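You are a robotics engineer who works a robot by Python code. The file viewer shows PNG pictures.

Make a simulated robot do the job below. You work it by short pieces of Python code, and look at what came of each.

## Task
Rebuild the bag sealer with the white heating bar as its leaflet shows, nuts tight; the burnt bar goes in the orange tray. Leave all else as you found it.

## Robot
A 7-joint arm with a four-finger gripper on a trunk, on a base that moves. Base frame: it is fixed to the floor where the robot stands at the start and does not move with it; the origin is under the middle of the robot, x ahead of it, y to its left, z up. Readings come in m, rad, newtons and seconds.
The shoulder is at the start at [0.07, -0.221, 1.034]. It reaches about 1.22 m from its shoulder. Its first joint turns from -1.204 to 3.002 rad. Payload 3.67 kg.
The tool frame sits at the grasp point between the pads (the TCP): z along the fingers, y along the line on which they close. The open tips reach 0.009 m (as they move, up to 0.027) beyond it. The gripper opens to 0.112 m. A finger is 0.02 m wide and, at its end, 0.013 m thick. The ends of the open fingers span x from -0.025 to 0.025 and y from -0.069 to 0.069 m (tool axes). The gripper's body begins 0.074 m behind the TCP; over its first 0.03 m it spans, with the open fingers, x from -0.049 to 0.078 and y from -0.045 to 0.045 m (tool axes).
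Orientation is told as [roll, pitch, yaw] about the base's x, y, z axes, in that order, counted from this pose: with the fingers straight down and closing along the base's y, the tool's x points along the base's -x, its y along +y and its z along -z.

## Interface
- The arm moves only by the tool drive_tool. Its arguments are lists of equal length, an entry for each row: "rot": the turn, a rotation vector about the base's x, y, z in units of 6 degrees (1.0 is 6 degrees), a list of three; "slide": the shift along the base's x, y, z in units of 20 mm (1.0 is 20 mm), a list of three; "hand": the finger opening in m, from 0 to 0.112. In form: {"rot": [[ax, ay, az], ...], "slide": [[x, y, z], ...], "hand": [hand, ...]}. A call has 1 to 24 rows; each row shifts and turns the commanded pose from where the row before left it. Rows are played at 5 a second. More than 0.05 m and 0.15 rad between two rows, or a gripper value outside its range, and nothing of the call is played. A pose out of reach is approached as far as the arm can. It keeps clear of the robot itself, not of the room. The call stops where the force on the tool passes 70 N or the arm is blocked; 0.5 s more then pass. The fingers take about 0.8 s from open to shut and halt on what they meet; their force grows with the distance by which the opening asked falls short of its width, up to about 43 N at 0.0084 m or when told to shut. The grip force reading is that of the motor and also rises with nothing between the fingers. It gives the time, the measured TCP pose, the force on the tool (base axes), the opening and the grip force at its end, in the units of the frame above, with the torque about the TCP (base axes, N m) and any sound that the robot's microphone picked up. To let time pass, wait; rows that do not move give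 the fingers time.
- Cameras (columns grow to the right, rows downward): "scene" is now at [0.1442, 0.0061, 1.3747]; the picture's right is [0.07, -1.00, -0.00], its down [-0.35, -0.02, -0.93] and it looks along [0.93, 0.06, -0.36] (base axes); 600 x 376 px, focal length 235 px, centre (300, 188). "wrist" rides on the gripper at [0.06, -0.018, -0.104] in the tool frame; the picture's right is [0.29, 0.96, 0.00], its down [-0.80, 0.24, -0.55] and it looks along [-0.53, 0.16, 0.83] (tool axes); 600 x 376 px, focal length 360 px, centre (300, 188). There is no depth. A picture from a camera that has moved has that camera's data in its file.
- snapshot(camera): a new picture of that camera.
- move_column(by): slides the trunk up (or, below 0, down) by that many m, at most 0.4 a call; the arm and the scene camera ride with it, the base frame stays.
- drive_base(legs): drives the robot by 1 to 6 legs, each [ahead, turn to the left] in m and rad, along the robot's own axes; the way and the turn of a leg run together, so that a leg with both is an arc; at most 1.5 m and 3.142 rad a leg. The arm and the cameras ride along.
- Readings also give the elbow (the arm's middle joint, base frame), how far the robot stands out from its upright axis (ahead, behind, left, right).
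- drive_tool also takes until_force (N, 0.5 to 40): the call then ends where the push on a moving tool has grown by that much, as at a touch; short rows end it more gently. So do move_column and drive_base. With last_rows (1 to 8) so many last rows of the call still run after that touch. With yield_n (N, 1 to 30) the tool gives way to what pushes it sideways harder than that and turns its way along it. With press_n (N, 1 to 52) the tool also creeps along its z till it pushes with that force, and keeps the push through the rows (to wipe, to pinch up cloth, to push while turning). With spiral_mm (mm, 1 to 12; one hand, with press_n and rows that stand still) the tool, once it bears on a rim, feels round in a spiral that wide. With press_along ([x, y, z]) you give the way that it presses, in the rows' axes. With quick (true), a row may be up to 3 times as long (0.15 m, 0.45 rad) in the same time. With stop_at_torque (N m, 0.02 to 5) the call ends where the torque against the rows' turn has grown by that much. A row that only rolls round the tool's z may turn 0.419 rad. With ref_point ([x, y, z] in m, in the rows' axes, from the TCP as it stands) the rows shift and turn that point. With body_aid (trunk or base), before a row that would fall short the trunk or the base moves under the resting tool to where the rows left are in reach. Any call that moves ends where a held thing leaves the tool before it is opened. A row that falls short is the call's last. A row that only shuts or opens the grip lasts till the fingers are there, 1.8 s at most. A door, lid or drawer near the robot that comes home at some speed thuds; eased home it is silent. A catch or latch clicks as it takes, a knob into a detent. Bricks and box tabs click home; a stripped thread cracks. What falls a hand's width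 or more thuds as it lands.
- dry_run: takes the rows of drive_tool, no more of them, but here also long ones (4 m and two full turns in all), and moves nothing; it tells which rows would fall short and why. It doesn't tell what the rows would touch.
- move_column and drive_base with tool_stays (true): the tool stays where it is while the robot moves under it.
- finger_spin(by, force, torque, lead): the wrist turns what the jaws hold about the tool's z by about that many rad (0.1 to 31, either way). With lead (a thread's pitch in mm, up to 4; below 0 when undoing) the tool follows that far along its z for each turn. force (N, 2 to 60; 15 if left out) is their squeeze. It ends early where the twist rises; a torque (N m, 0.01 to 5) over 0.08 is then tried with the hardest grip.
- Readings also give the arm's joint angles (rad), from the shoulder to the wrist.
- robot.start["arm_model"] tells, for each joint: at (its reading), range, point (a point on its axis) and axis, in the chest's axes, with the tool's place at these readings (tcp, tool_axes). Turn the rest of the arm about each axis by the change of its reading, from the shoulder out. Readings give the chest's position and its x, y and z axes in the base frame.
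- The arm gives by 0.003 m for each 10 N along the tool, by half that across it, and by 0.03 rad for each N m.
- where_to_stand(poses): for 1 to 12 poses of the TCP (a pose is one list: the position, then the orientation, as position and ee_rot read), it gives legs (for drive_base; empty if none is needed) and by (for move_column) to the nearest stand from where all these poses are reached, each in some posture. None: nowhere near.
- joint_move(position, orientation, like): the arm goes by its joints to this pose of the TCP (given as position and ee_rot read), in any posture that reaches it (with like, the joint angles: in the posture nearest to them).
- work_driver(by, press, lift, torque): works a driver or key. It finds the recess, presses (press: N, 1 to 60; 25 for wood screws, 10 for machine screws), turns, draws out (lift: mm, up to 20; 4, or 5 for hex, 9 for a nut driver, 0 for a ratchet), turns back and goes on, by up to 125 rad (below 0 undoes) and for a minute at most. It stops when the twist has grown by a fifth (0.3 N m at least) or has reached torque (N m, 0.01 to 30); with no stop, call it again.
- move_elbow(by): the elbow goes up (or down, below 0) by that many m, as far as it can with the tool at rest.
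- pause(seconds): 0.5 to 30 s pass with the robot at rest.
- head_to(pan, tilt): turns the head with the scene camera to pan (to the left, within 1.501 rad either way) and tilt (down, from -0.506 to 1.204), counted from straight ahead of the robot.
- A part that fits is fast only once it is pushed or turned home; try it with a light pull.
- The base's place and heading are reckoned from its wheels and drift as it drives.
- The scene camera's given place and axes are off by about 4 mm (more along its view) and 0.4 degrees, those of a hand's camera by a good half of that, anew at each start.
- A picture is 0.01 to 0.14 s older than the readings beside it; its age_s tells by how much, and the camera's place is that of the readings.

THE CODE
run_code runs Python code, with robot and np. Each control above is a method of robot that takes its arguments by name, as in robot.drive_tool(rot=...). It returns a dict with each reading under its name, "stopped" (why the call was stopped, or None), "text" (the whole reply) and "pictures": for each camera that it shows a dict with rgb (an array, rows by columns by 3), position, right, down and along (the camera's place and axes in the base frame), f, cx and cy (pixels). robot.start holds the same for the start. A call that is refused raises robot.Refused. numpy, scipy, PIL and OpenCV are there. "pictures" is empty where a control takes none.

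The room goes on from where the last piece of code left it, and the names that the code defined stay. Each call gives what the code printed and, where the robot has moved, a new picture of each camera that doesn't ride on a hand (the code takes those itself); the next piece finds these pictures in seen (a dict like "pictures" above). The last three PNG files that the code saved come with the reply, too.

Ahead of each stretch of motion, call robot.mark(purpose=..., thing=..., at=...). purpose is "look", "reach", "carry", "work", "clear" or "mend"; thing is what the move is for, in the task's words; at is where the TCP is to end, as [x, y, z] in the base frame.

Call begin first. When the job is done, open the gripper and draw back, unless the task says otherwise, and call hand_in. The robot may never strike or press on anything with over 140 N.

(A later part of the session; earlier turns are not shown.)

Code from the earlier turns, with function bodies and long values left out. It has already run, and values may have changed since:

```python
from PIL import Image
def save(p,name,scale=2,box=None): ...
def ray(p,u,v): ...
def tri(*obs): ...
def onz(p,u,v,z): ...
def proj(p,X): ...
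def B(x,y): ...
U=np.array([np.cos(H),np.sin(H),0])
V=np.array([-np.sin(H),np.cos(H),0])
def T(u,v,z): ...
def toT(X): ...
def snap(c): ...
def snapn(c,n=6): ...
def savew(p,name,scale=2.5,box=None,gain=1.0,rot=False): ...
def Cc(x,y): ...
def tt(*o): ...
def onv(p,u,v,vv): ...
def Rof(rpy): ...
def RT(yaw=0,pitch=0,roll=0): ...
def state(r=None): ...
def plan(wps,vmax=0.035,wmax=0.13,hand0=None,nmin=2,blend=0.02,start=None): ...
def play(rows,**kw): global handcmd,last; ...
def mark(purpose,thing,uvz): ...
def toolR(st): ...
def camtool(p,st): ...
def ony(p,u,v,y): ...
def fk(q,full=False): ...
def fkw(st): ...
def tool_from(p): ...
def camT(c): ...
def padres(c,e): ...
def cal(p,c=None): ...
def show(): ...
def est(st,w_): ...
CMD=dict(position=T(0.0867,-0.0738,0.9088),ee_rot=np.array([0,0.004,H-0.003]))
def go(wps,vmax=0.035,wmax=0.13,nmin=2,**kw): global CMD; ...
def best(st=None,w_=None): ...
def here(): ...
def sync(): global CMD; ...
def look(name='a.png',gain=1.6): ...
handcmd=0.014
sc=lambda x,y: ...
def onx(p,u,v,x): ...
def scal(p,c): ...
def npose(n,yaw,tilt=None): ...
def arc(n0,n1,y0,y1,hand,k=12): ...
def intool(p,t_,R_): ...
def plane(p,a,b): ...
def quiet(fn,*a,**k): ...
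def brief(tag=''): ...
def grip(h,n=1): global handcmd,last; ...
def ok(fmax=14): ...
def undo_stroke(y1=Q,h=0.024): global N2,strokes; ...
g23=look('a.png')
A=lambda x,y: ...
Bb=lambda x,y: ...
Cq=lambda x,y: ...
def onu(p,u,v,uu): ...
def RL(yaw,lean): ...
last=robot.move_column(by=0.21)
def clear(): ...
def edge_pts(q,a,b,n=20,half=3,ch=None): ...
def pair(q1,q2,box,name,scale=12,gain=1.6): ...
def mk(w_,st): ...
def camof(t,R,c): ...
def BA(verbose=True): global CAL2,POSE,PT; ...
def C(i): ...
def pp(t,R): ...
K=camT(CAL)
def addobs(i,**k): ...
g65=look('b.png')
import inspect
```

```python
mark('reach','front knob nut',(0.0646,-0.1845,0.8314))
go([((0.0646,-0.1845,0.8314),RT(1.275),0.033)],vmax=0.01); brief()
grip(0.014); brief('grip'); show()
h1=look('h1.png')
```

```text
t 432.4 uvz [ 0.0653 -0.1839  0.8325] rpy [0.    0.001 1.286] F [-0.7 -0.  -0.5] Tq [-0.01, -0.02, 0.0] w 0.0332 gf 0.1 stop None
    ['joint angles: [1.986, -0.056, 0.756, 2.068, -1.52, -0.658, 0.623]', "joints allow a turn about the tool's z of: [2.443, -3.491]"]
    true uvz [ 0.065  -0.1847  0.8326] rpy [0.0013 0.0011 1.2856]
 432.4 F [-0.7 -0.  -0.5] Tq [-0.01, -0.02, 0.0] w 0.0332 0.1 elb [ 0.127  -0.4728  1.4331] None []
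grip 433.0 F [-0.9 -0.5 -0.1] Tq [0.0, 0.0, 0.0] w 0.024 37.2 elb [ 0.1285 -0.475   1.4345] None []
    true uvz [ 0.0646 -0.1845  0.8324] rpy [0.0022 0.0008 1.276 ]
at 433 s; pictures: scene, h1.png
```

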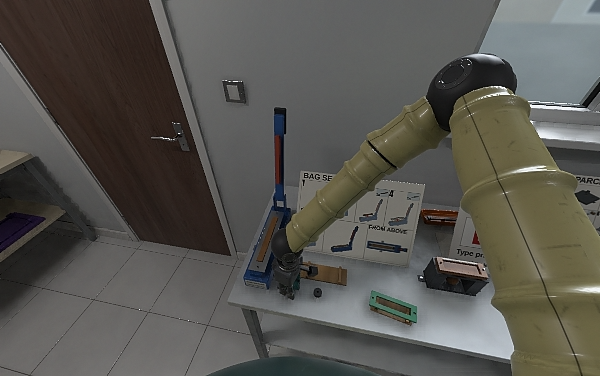

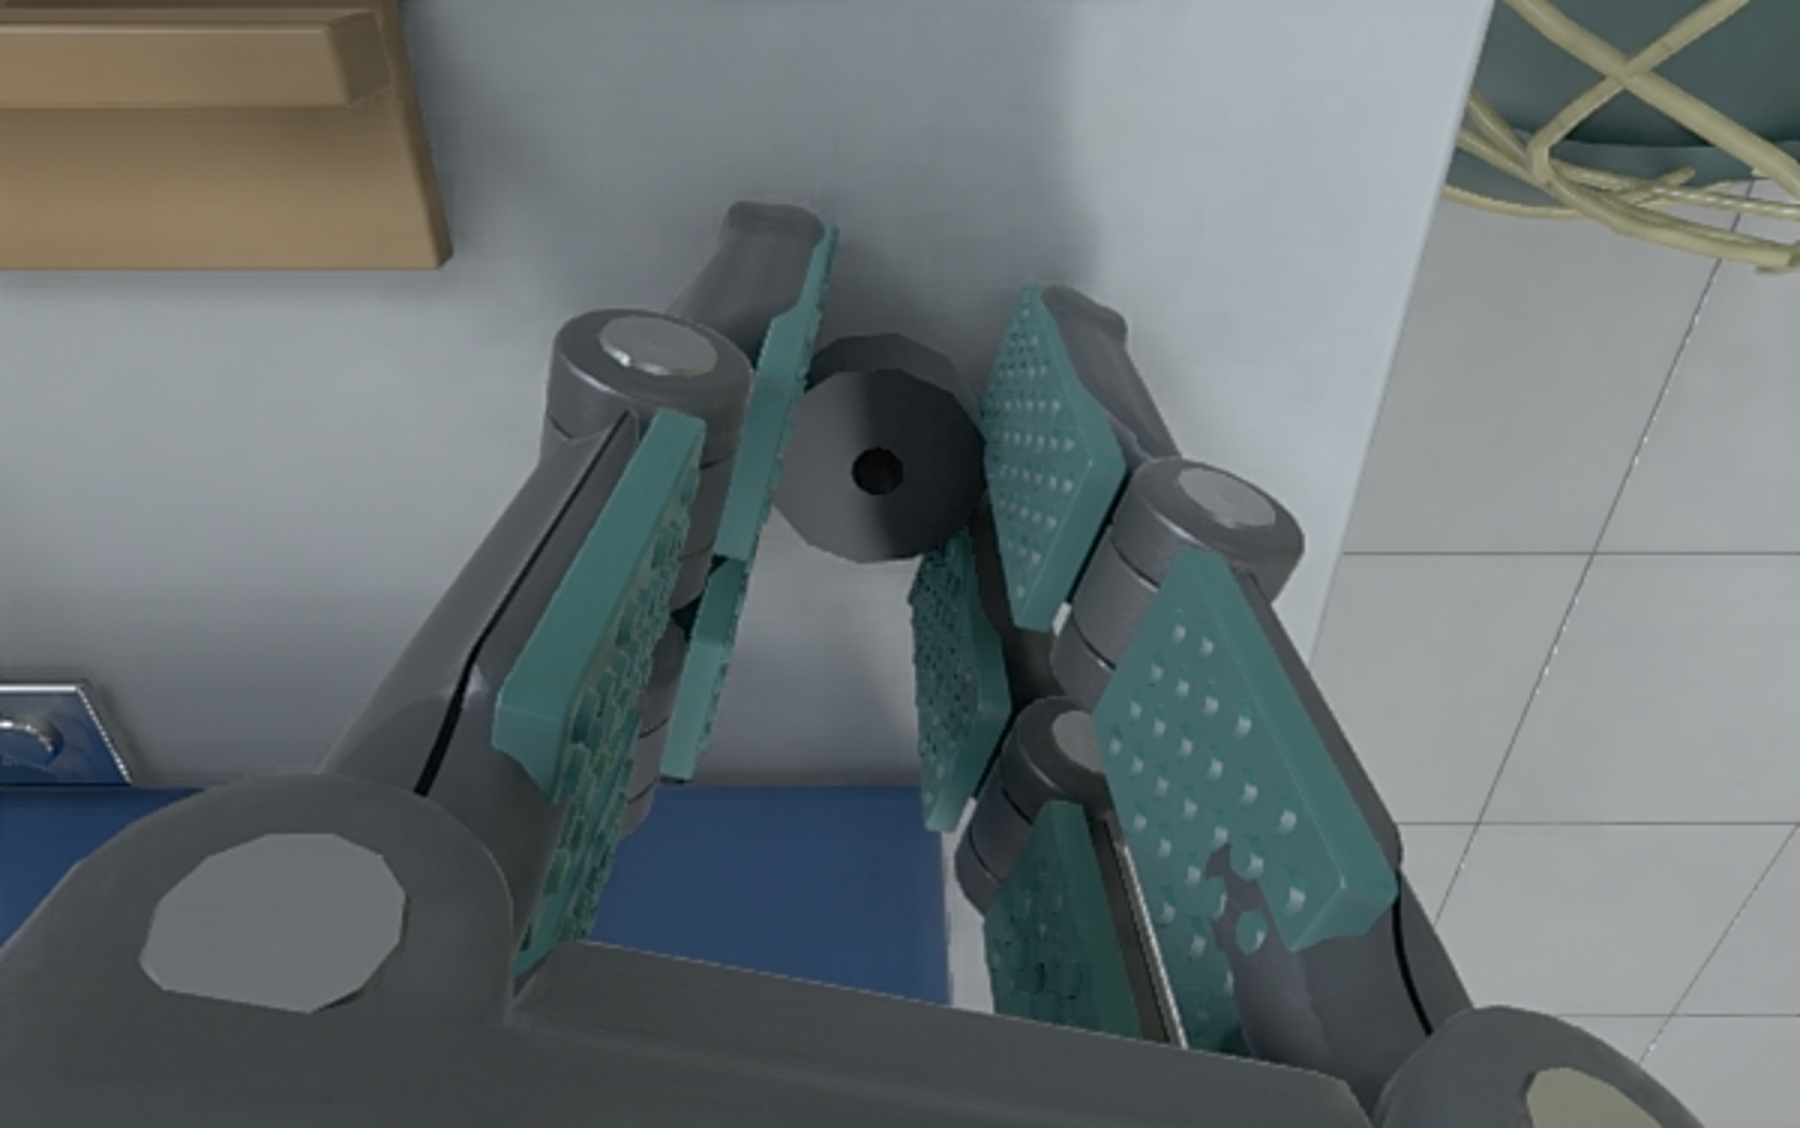

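```python
hp=onz(h1,(877/3,471/3),0.8162) if len(inspect.signature(onz).parameters)==3 else onz(h1,877/3,471/3,0.8162)
print('hole',hp)
hole_tool=h1['R'].T@(T(*hp)-h1['t']); print('hole in tool',hole_tool)
S1=np.array([0.0852,-0.0745])
mark('carry','front knob nut',(0.0852,-0.0745,0.915))
go([((0.0646,-0.1835,0.88),RT(1.3),None),((0.068,-0.16,0.935),RT(1.75),None),((0.082,-0.088,0.945),RT(2.75),None),((0.0852,-0.0745,0.931),RT(3.0),None)]); brief()
h2=look('h2.png')
print('stud px',np.array(proj(h2,(0.0852,-0.0745,0.8905)))*3)
```

```text
hole [ 0.7182 -0.2972  0.8162]
hole in tool [-0.082  -0.6582  0.0147]
t 436.9 uvz [ 0.087  -0.0738  0.9314] rpy [ 0.    -0.004  3.003] F [ 0.  -0.1 -0.1] Tq [-0.03, 0.02, 0.0] w 0.024 gf 37.3 stop None
    ['joint angles: [1.929, -0.037, 1.066, 1.909, -1.353, -0.983, -1.223]', "joints allow a turn about the tool's z of: [3.316, -1.745]"]
    true uvz [ 0.0866 -0.0738  0.9311] rpy [-0.0002 -0.0035  3.0018]
 436.9 F [ 0.  -0.1 -0.1] Tq [-0.03, 0.02, 0.0] w 0.024 37.3 elb [ 0.1366 -0.4777  1.4145] None []
stud px [ 857.3746 1659.9869]
at 437 s; pictures: scene, h2.png
```

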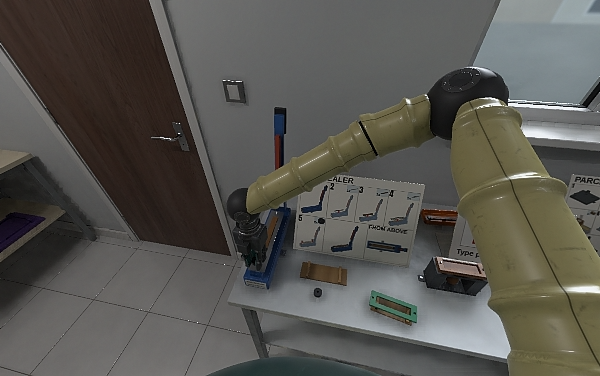

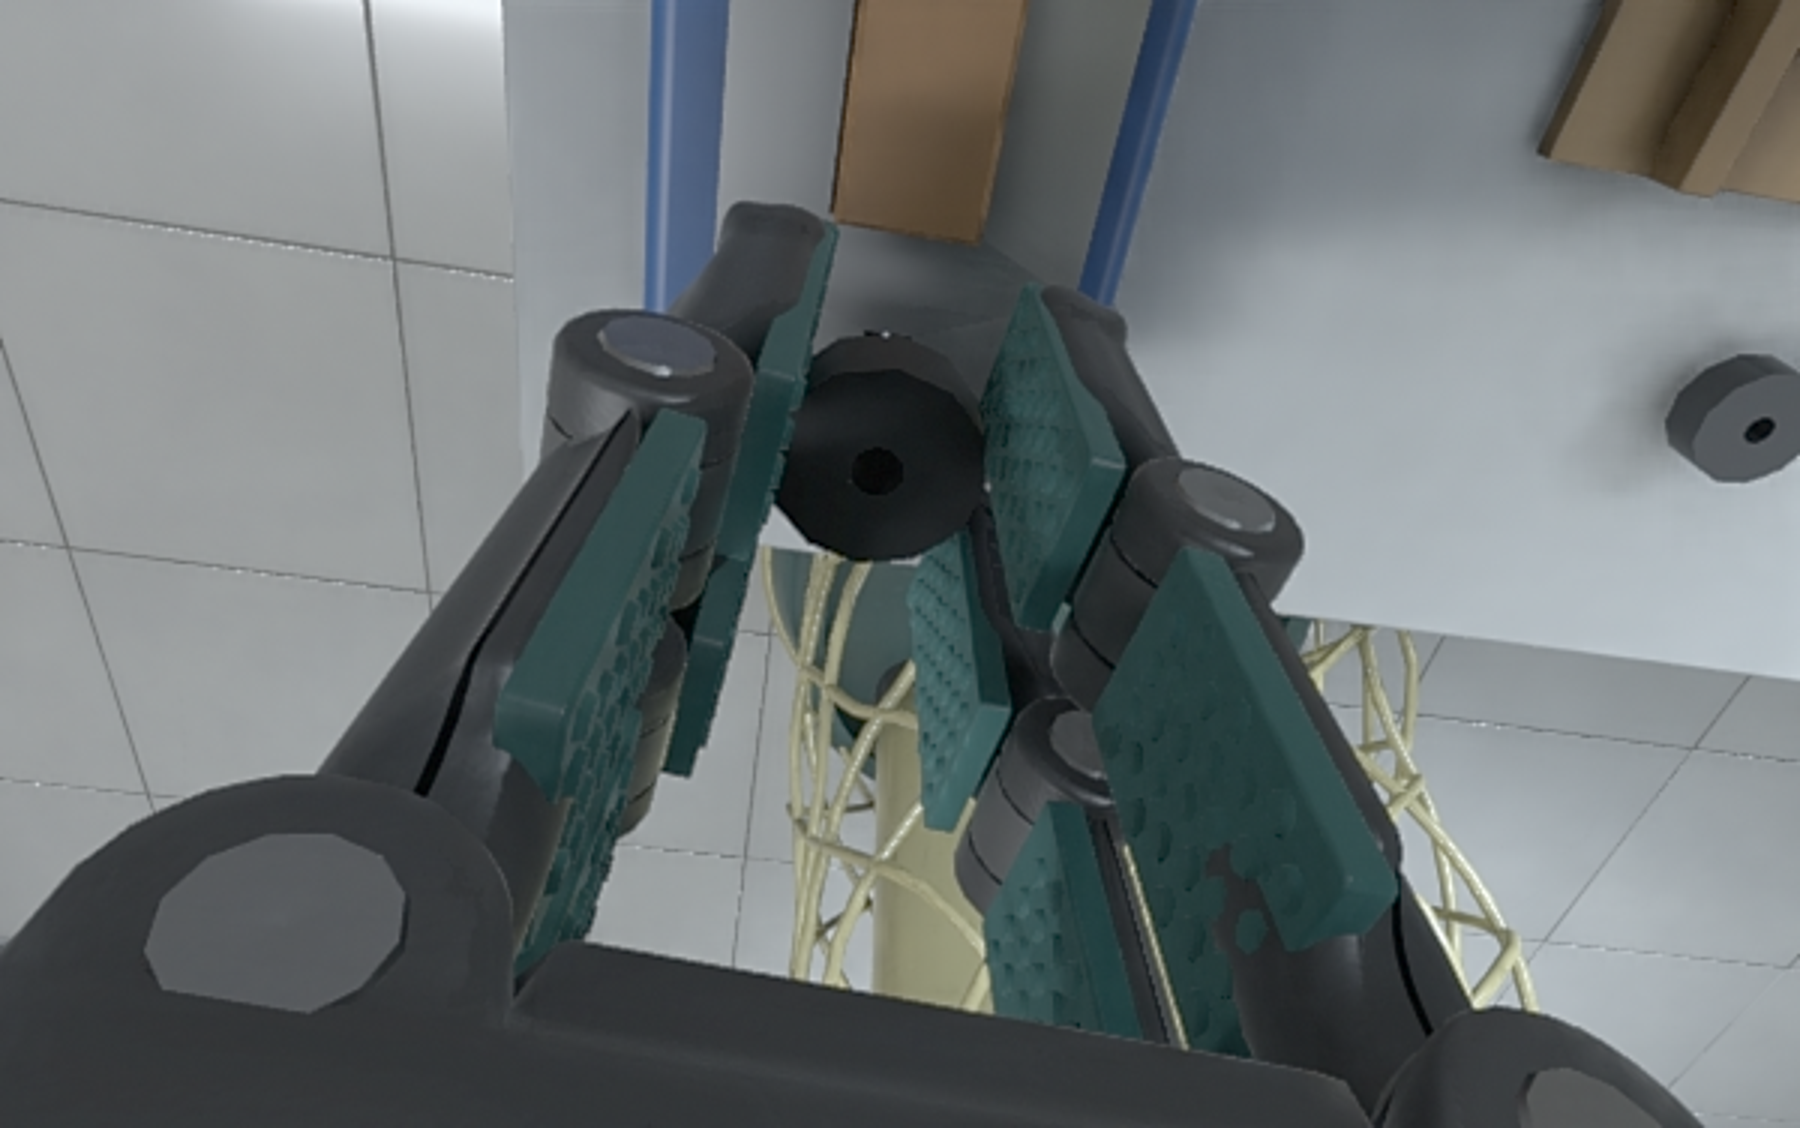

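```python
hole_tool=h1['R'].T@(hp-h1['t']); print('hole in tool',hole_tool)
for z in (0.8905,0.876): print('stud px',z,np.array(proj(h2,T(0.0852,-0.0745,z)))*3)
print('stud foot edge', proj(h2,T(0.0852+0.0035,-0.0745,0.876))*3)
print('nut top now',toT(h2['t']+h2['R']@hole_tool), 'bottom',toT(h2['t']+h2['R']@(hole_tool+[0,0,0.016])))
savew(h2,'h2c.png',10,(260,90,330,140),2.5)
```

```text
hole in tool [-0.0001  0.0001  0.0162]
stud px 0.8905 [882.7856 396.1175]
stud px 0.876 [883.7373 355.9928]
stud foot edge [887.0245 334.8965]
nut top now [ 0.0864 -0.0739  0.9149] bottom [ 0.0863 -0.0738  0.8989]
at 437 s; pictures: h2c.png
```

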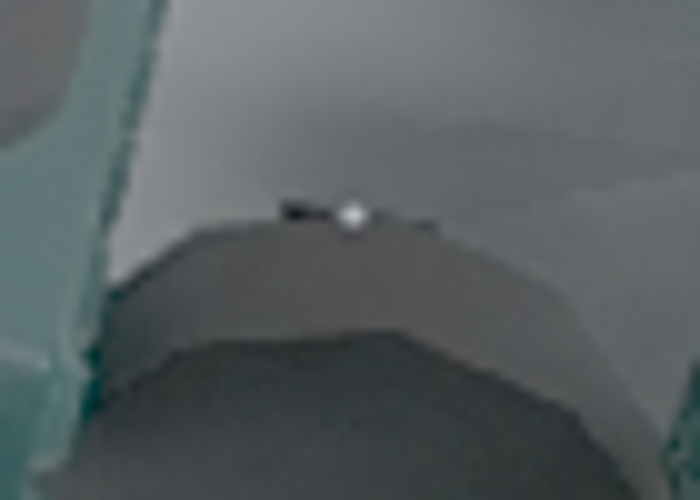

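```python
sync()
go([((0.0853,-0.0745,0.926),RT(3.0),None),((0.0853,-0.0745,0.9125),RT(3.0),None)],vmax=0.002,until_force=3); brief()
h3=look('h3.png',2.2)
```

```text
t 439.0 uvz [ 0.085  -0.0752  0.9235] rpy [-0.004  0.006  3.001] F [ 0.3 -0.9  1. ] Tq [0.0, 0.02, 0.03] w 0.024 gf 36.6 stop stopped in row 8: the force on the tool changed by as much as was asked; the commanded pose now lies on the row's line, as far along as the tool got
    ['joint angles: [1.92, -0.04, 1.059, 1.913, -1.379, -0.976, -1.204]', "joints allow a turn about the tool's z of: [3.316, -1.745]", "stopped in row 8: the force on the tool changed by as much as was asked; the commanded pose now lies on the row's line, as far along as the tool got"]
    true uvz [ 0.0852 -0.0752  0.9234] rpy [-0.0044  0.0058  3.0005]
 439.0 F [ 0.3 -0.9  1. ] Tq [0.0, 0.02, 0.03] w 0.024 36.6 elb [ 0.1379 -0.4741  1.4082] stopped in row 8: the force on the tool changed by as much as was asked; the commanded pose now lies on the row's line, as far along as the tool got []
at 439 s; pictures: scene, h3.png
```

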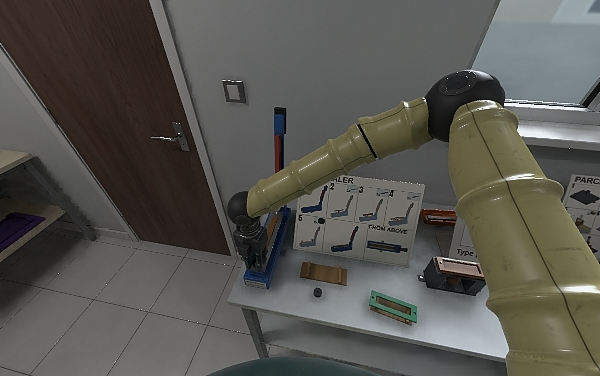

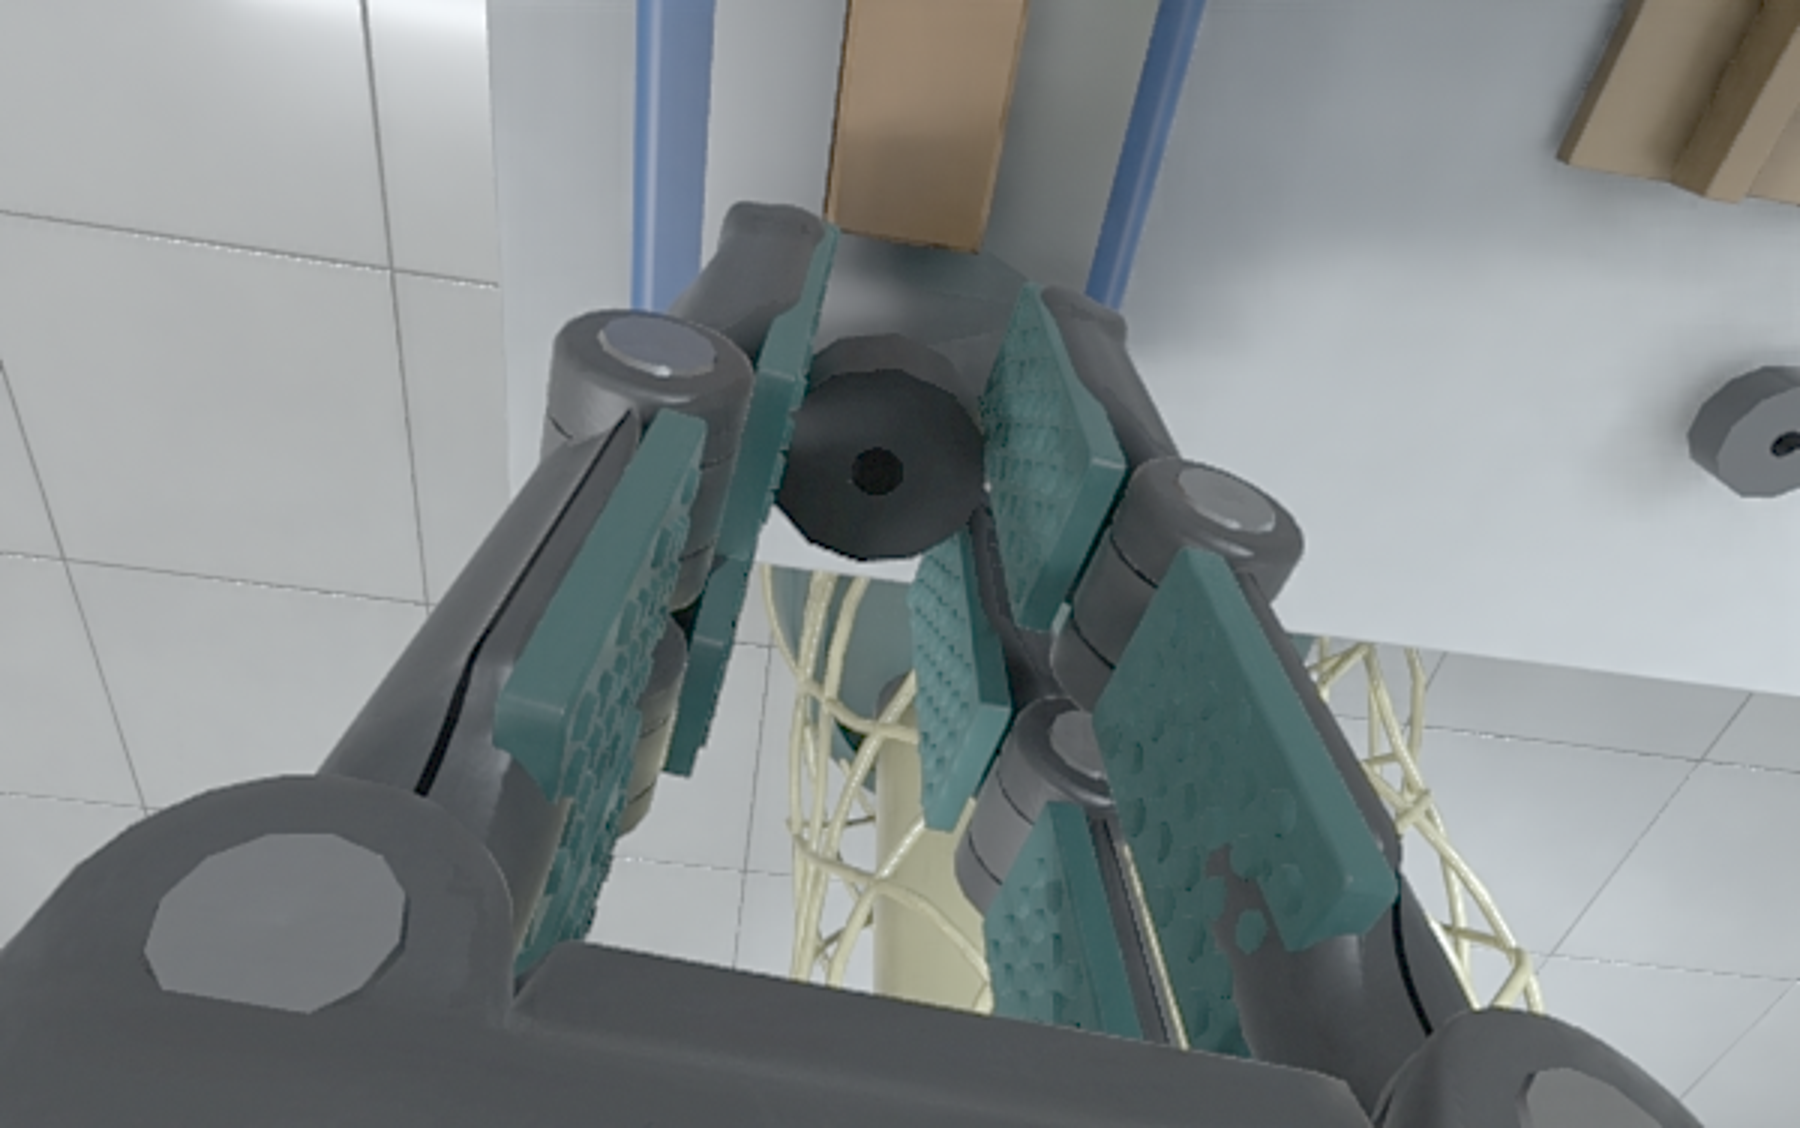

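```python
print('nut bottom',toT(h3['t']+h3['R']@(hole_tool+[0,0,0.016])))
mark('work','front knob nut',(0.0852,-0.0745,0.914))
last=robot.drive_tool(rot=[[0,0,0]]*2,slide=[[0,0,0]]*2,hand=[0.014]*2,press_n=6,spiral_mm=2); state(); show()
h4=look('h4.png',2.2)
```

```text
nut bottom [ 0.0852 -0.0752  0.8913]
t 451.0 uvz [ 0.0841 -0.0739  0.9132] rpy [-0.002  0.012  2.995] F [ 1.5 -4.5  0.2] Tq [0.02, -0.04, -0.01] w 0.024 gf 36.7 stop stopped in row 2: it sank and bears again, or is held from two sides; the commanded pose is now the measured one
    ['mean force: [0.78, 0.81, 4.63]', 'joint angles: [1.936, -0.066, 1.026, 1.909, -1.374, -0.939, -1.19]', "joints allow a turn about the tool's z of: [2.967, -1.745]", 'the tool went since the first touch: [-0.0001, 0.0002, 0.0]', 'stopped in row 2: it sank and bears again, or is held from two sides; the commanded pose is now the measured one']
    true uvz [ 0.0848 -0.0742  0.9136] rpy [-0.0012  0.0119  2.9944]
at 451 s; pictures: scene, h4.png
```

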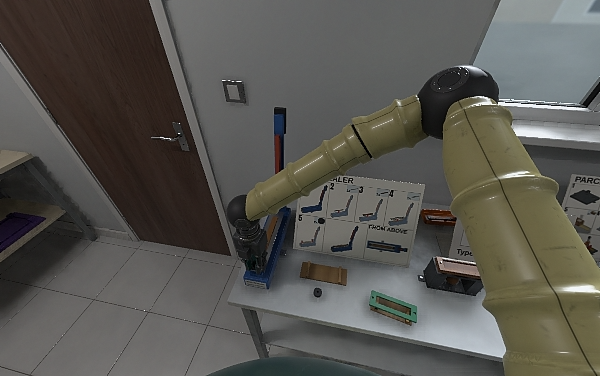

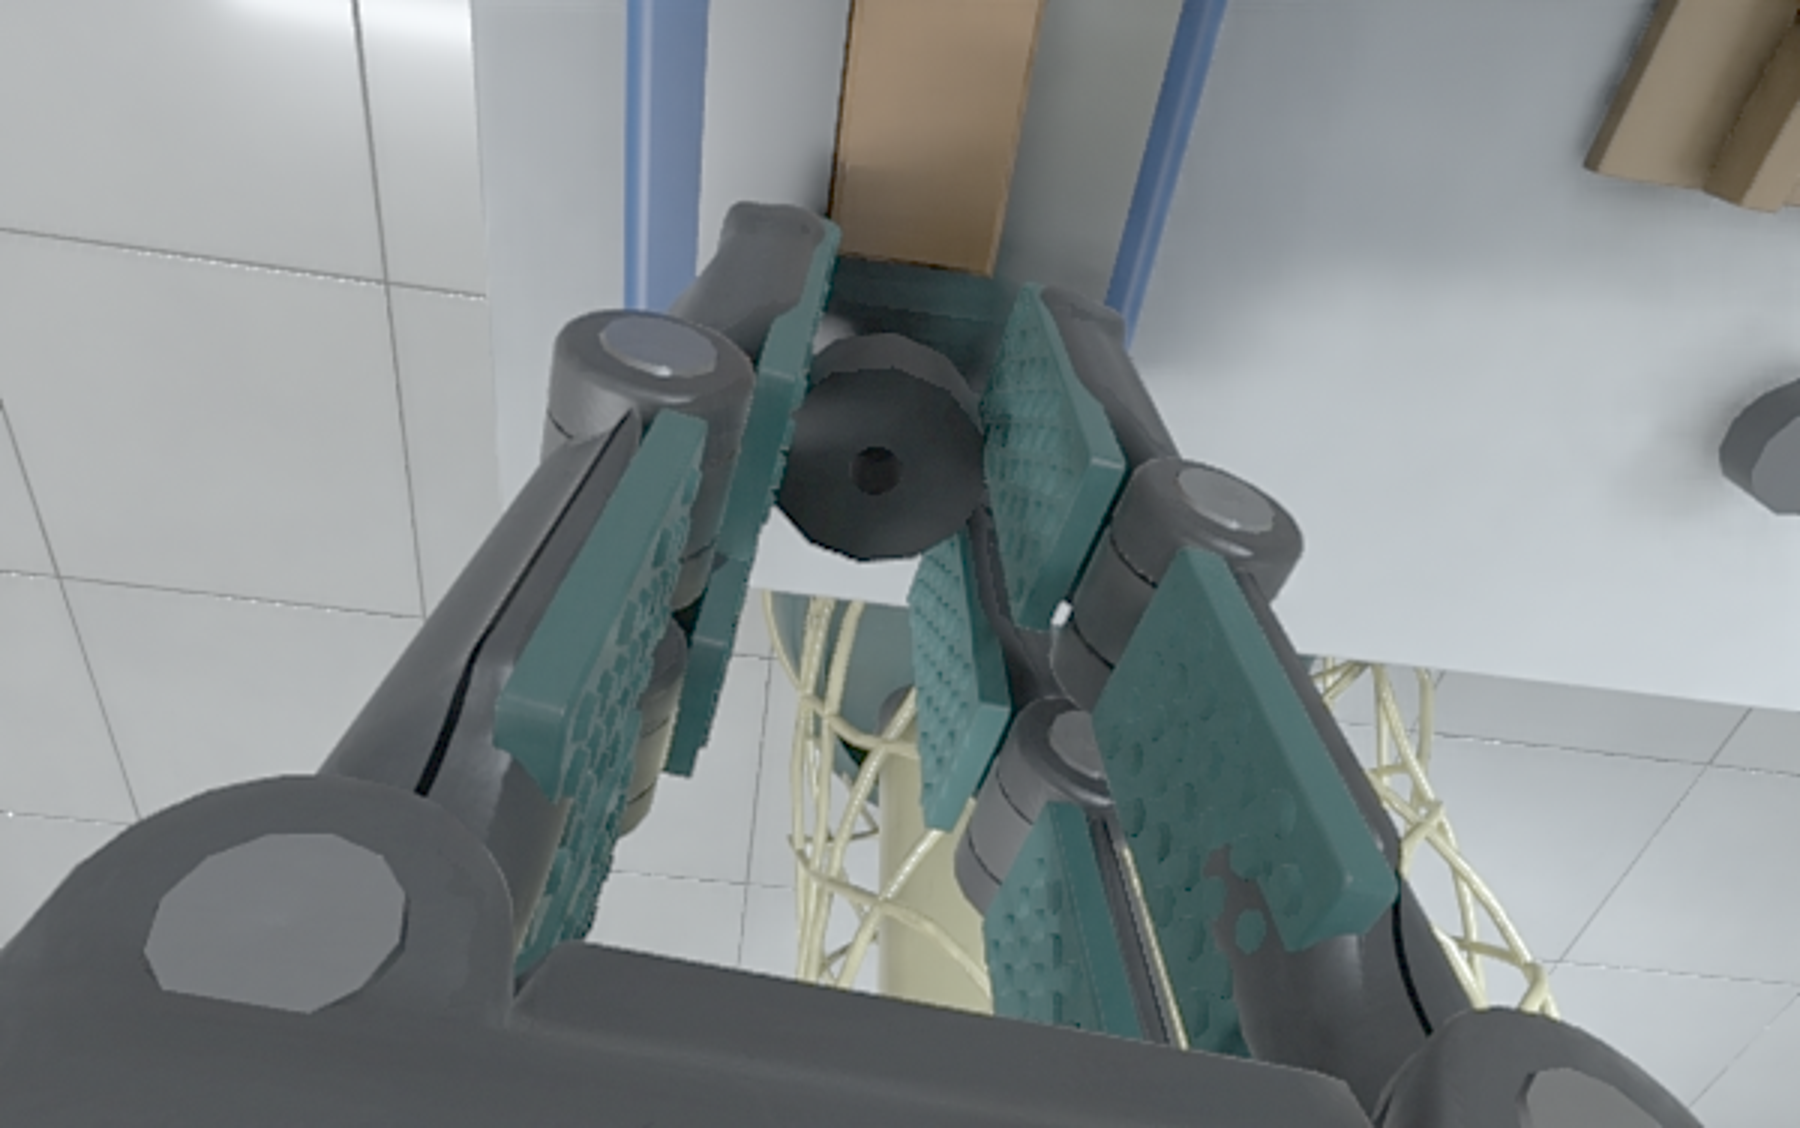

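```python
sync()
mark('work','front knob nut',(0.0852,-0.0747,0.9095))
go([((0.0852,-0.0747,0.9133),RT(2.6),None),((0.0852,-0.0747,0.9130),RT(0.2),None)],wmax=0.14,press_n=4); brief(); sync()
h5=look('h5.png',2.2)
```

```text
t 455.7 uvz [ 0.0843 -0.0738  0.9127] rpy [-0.004  0.001  0.203] F [-0.6 -0.5  4.6] Tq [-0.02, 0.03, 0.02] w 0.024 gf 35.8 stop None
    ['joint angles: [2.265, -0.332, 0.756, 1.902, -0.834, -0.538, 1.283]', "joints allow a turn about the tool's z of: [0.0, -4.538]"]
    true uvz [ 0.0845 -0.0742  0.9134] rpy [-0.0034  0.0001  0.203 ]
 455.7 F [-0.6 -0.5  4.6] Tq [-0.02, 0.03, 0.02] w 0.024 35.8 elb [ 0.0345 -0.3335  1.5345] None []
at 456 s; pictures: scene, h5.png
```

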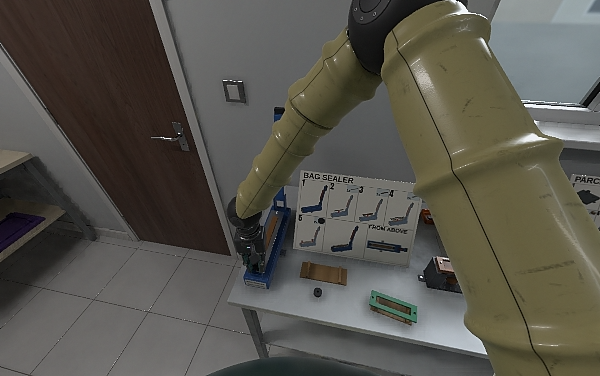

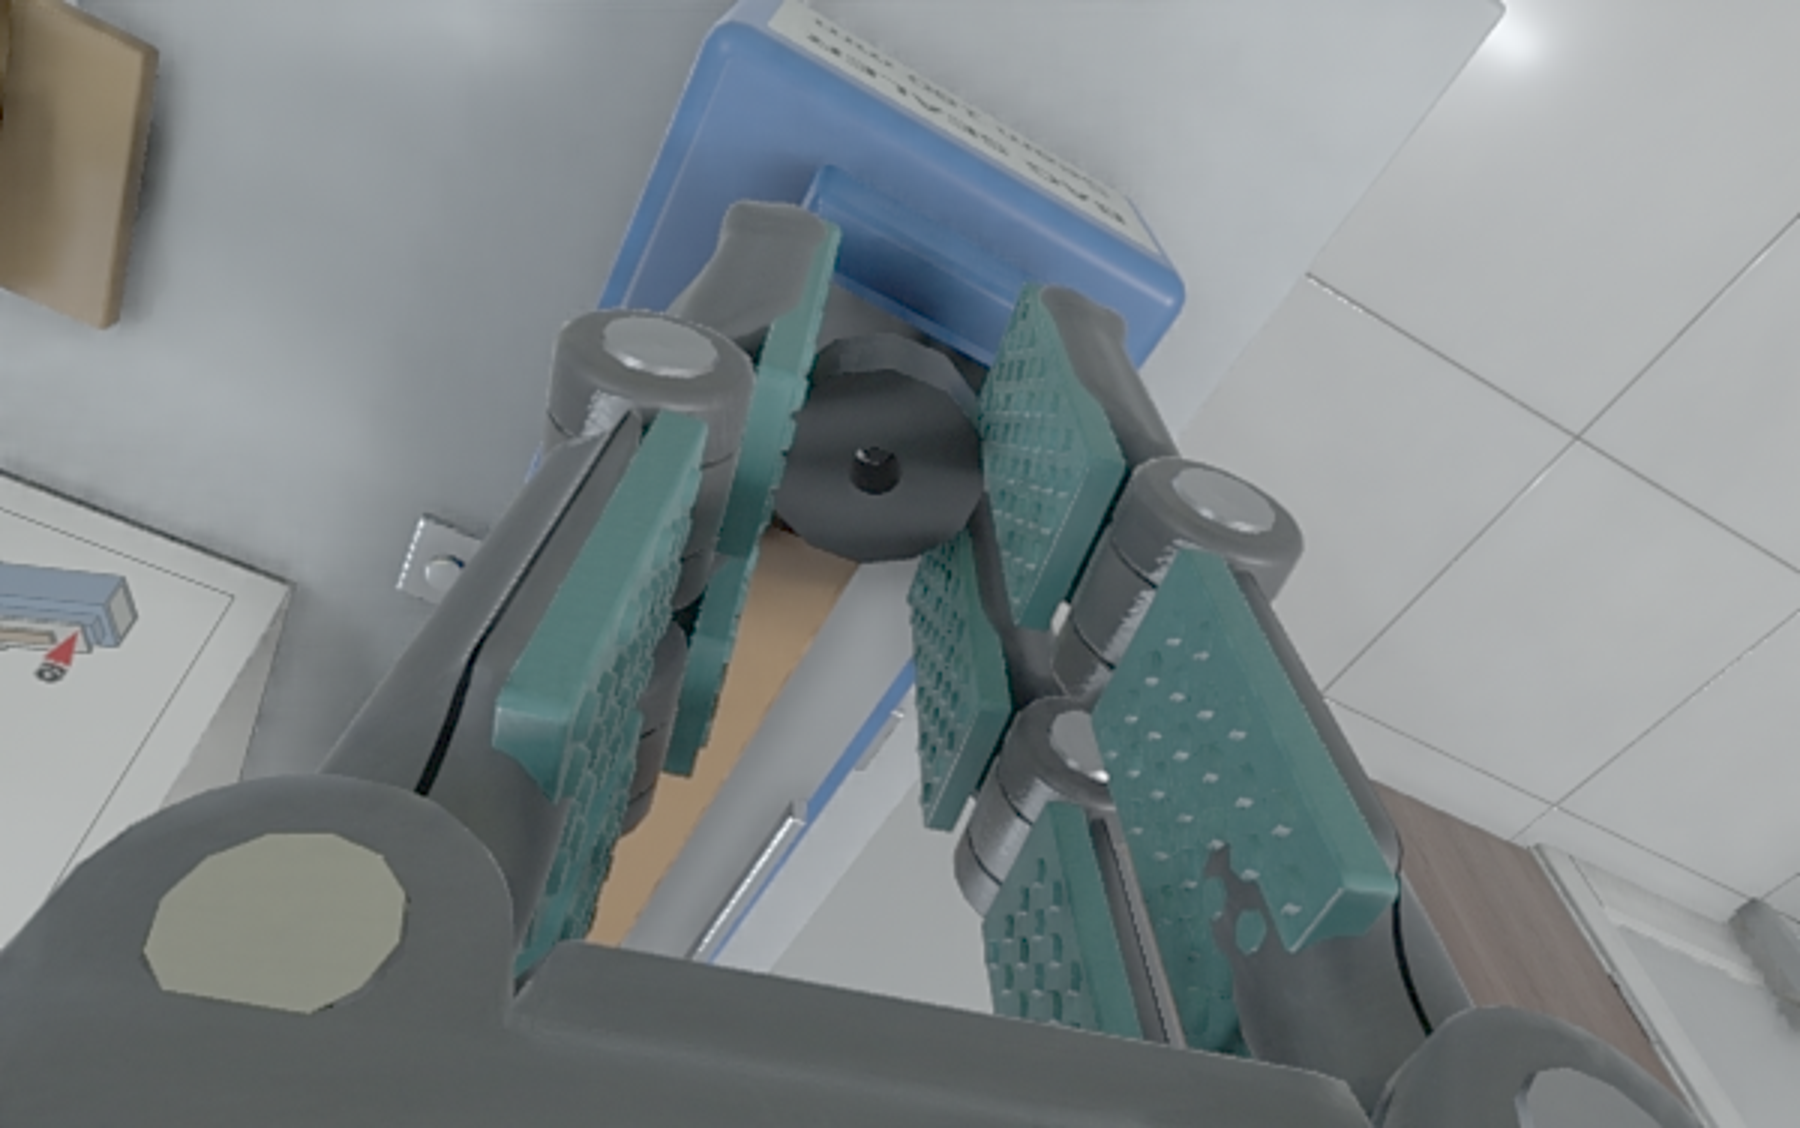

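```python
last=robot.finger_spin(by=22.0,force=15,lead=1.0); state(); sync(); show(); handcmd=last['grip_width']
h6=look('h6.png',2.0)
```

```text
t 515.7 uvz [ 0.0849 -0.0723  0.9108] rpy [0.007 0.008 3.036] F [-0.5 -0.6  0.2] Tq [-0.01, -0.03, 0.02] w 0.0362 gf 0.0 stop None
    ['mean force: [-0.57, 0.06, -0.13]', 'joint angles: [2.103, -0.197, 0.876, 1.899, -1.157, -0.723, -1.332]', 'fingers rolled: 14.975', 'strokes: 11']
    true uvz [ 0.085  -0.0717  0.911 ] rpy [0.0068 0.0077 3.0353]
at 516 s; pictures: scene, h6.png
```

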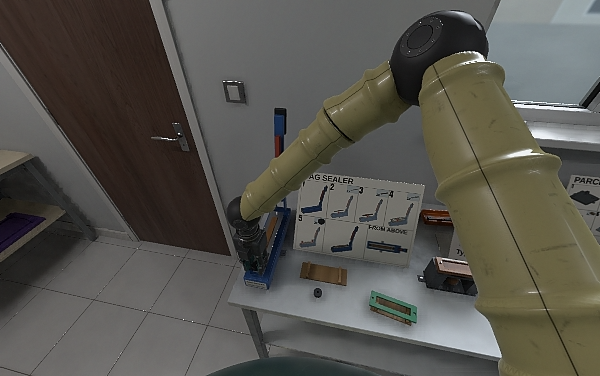

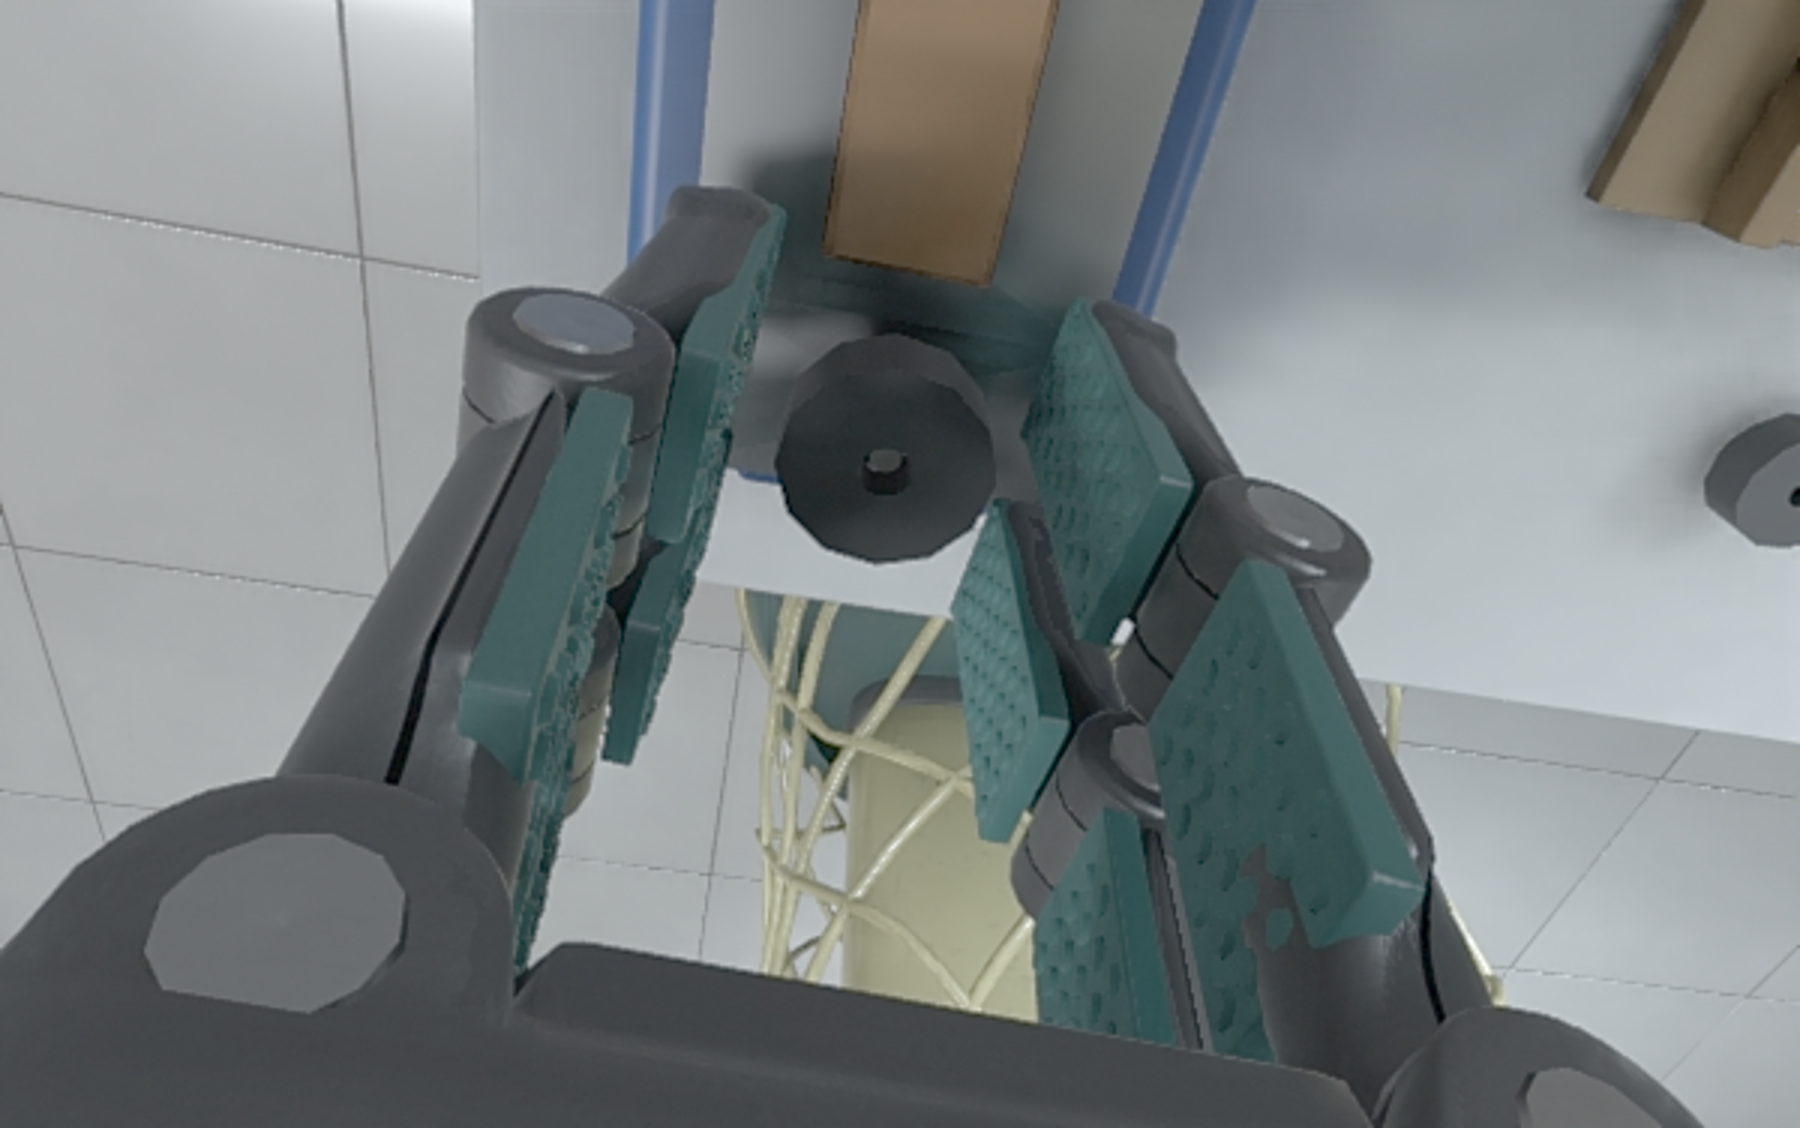

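```python
print(last['text'])
print('nut1',toT(onz(h6,886/3,471/3,0.8948)))
print('h4 nut1',toT(onz(h4,876/3,470/3,0.8975)), 'h5',toT(onz(h5,875/3,470/3,0.8971)))
# cover front corners, and the wooden stand's corner
for q,c1,c2,w in ((h2,(835,219),(978,241),(1541,153)),(h3,(829,229),(977,251),(1558,158)),(h4,None,(991,274),(1586,163)),(h6,(825,255),(989,284),(1589,194))):
    print(None if c1 is None else toT(onz(q,c1[0]/3,c1[1]/3,0.878)),toT(onz(q,c2[0]/3,c2[1]/3,0.878)),toT(onz(q,w[0]/3,w[1]/3,0.80)))
# table's left edge
for q,p in ((h2,(508,300)),(h3,(497,300)),(h4,(485,300)),(h6,(479,300))): print(toT(onz(q,p[0]/3,p[1]/3,0.80)))
```

```text
time: 515.7
position: [0.7713, -0.1965, 0.9108]
ee_rot: [0.007, 0.008, 2.731]
force: [-0.7, -0.4, 0.2]
mean force: [-0.57, 0.06, -0.13]
ft_torque: [-0.01, -0.03, 0.02]
grip_width: 0.0362
gripper_force: 0.0
joint angles: [2.103, -0.197, 0.876, 1.899, -1.157, -0.723, -1.332]
elbow: [0.6789, -0.5092, 1.4851]
trunk travel left (down, up): [-0.697, 0.143]
robot x, y, heading: [0.2174, -0.2621, -0.317]
stands out: [0.606, 0.28, 0.3, 0.3]
chest position: [0.2165, -0.2619, 1.2492]
chest axes: [[0.9517, -0.3071, 0.0003], [0.3071, 0.9517, -0.0005], [-0.0001, 0.0006, 1.0]]
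head pan, tilt: [0.199, 0.702]
fingers rolled: 14.975
strokes: 11
nut1 [ 0.0851 -0.073   0.8948]
h4 nut1 [ 0.085  -0.0741  0.8975] h5 [ 0.0847 -0.0744  0.8971]
[ 0.1056 -0.0645  0.878 ] [ 0.1056 -0.0853  0.878 ] [ 0.1182 -0.2069  0.8   ]
[ 0.1054 -0.0653  0.878 ] [ 0.1055 -0.0858  0.878 ] [ 0.1186 -0.2072  0.8   ]
None [ 0.1055 -0.0863  0.878 ] [ 0.1193 -0.2071  0.8   ]
[ 0.1053 -0.0616  0.878 ] [ 0.1054 -0.0829  0.878 ] [ 0.1192 -0.2064  0.8   ]
[0.0535 0.0064 0.8   ]
[0.0563 0.0053 0.8   ]
[0.061  0.0052 0.8   ]
[0.0584 0.006  0.8   ]
at 516 s; pictures: none, as the robot has not moved
```

```python
from scipy import ndimage as ndi
def topview(q,z,u0,u1,v0,v1,s=10000):
    us=np.arange(u1,u0,-1/s);vs=np.arange(v1,v0,-1/s)
    UU,VV=np.meshgrid(us,vs,indexing='ij')
    X=T(0,0,z)+UU[...,None]*U+VV[...,None]*V
    p=proj(q,X)
    im=np.stack([ndi.map_coordinates(q['rgb'][...,c].astype(float),[p[...,1]-0.5,p[...,0]-0.5],order=3) for c in range(3)],-1)
    return np.clip(255*(np.clip(im,0,255)/255)**(1/1.8),0,255).astype(np.uint8)
ims=[topview(q,0.877,0.07,0.15,-0.125,-0.025,6000) for q in (h2,h4,h6)]
o=np.concatenate(ims,1)
for k in range(3):
    o[:,k*ims[0].shape[1]+int((-0.025+0.0745)*6000)]=[255,0,0]
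Image.fromarray(o).save('tv.png')
s=snapn('scene'); savew(s,'s.png',6,(220,90,380,310),1.6)
```

```text
at 516 s; pictures: tv.png, s.png
```

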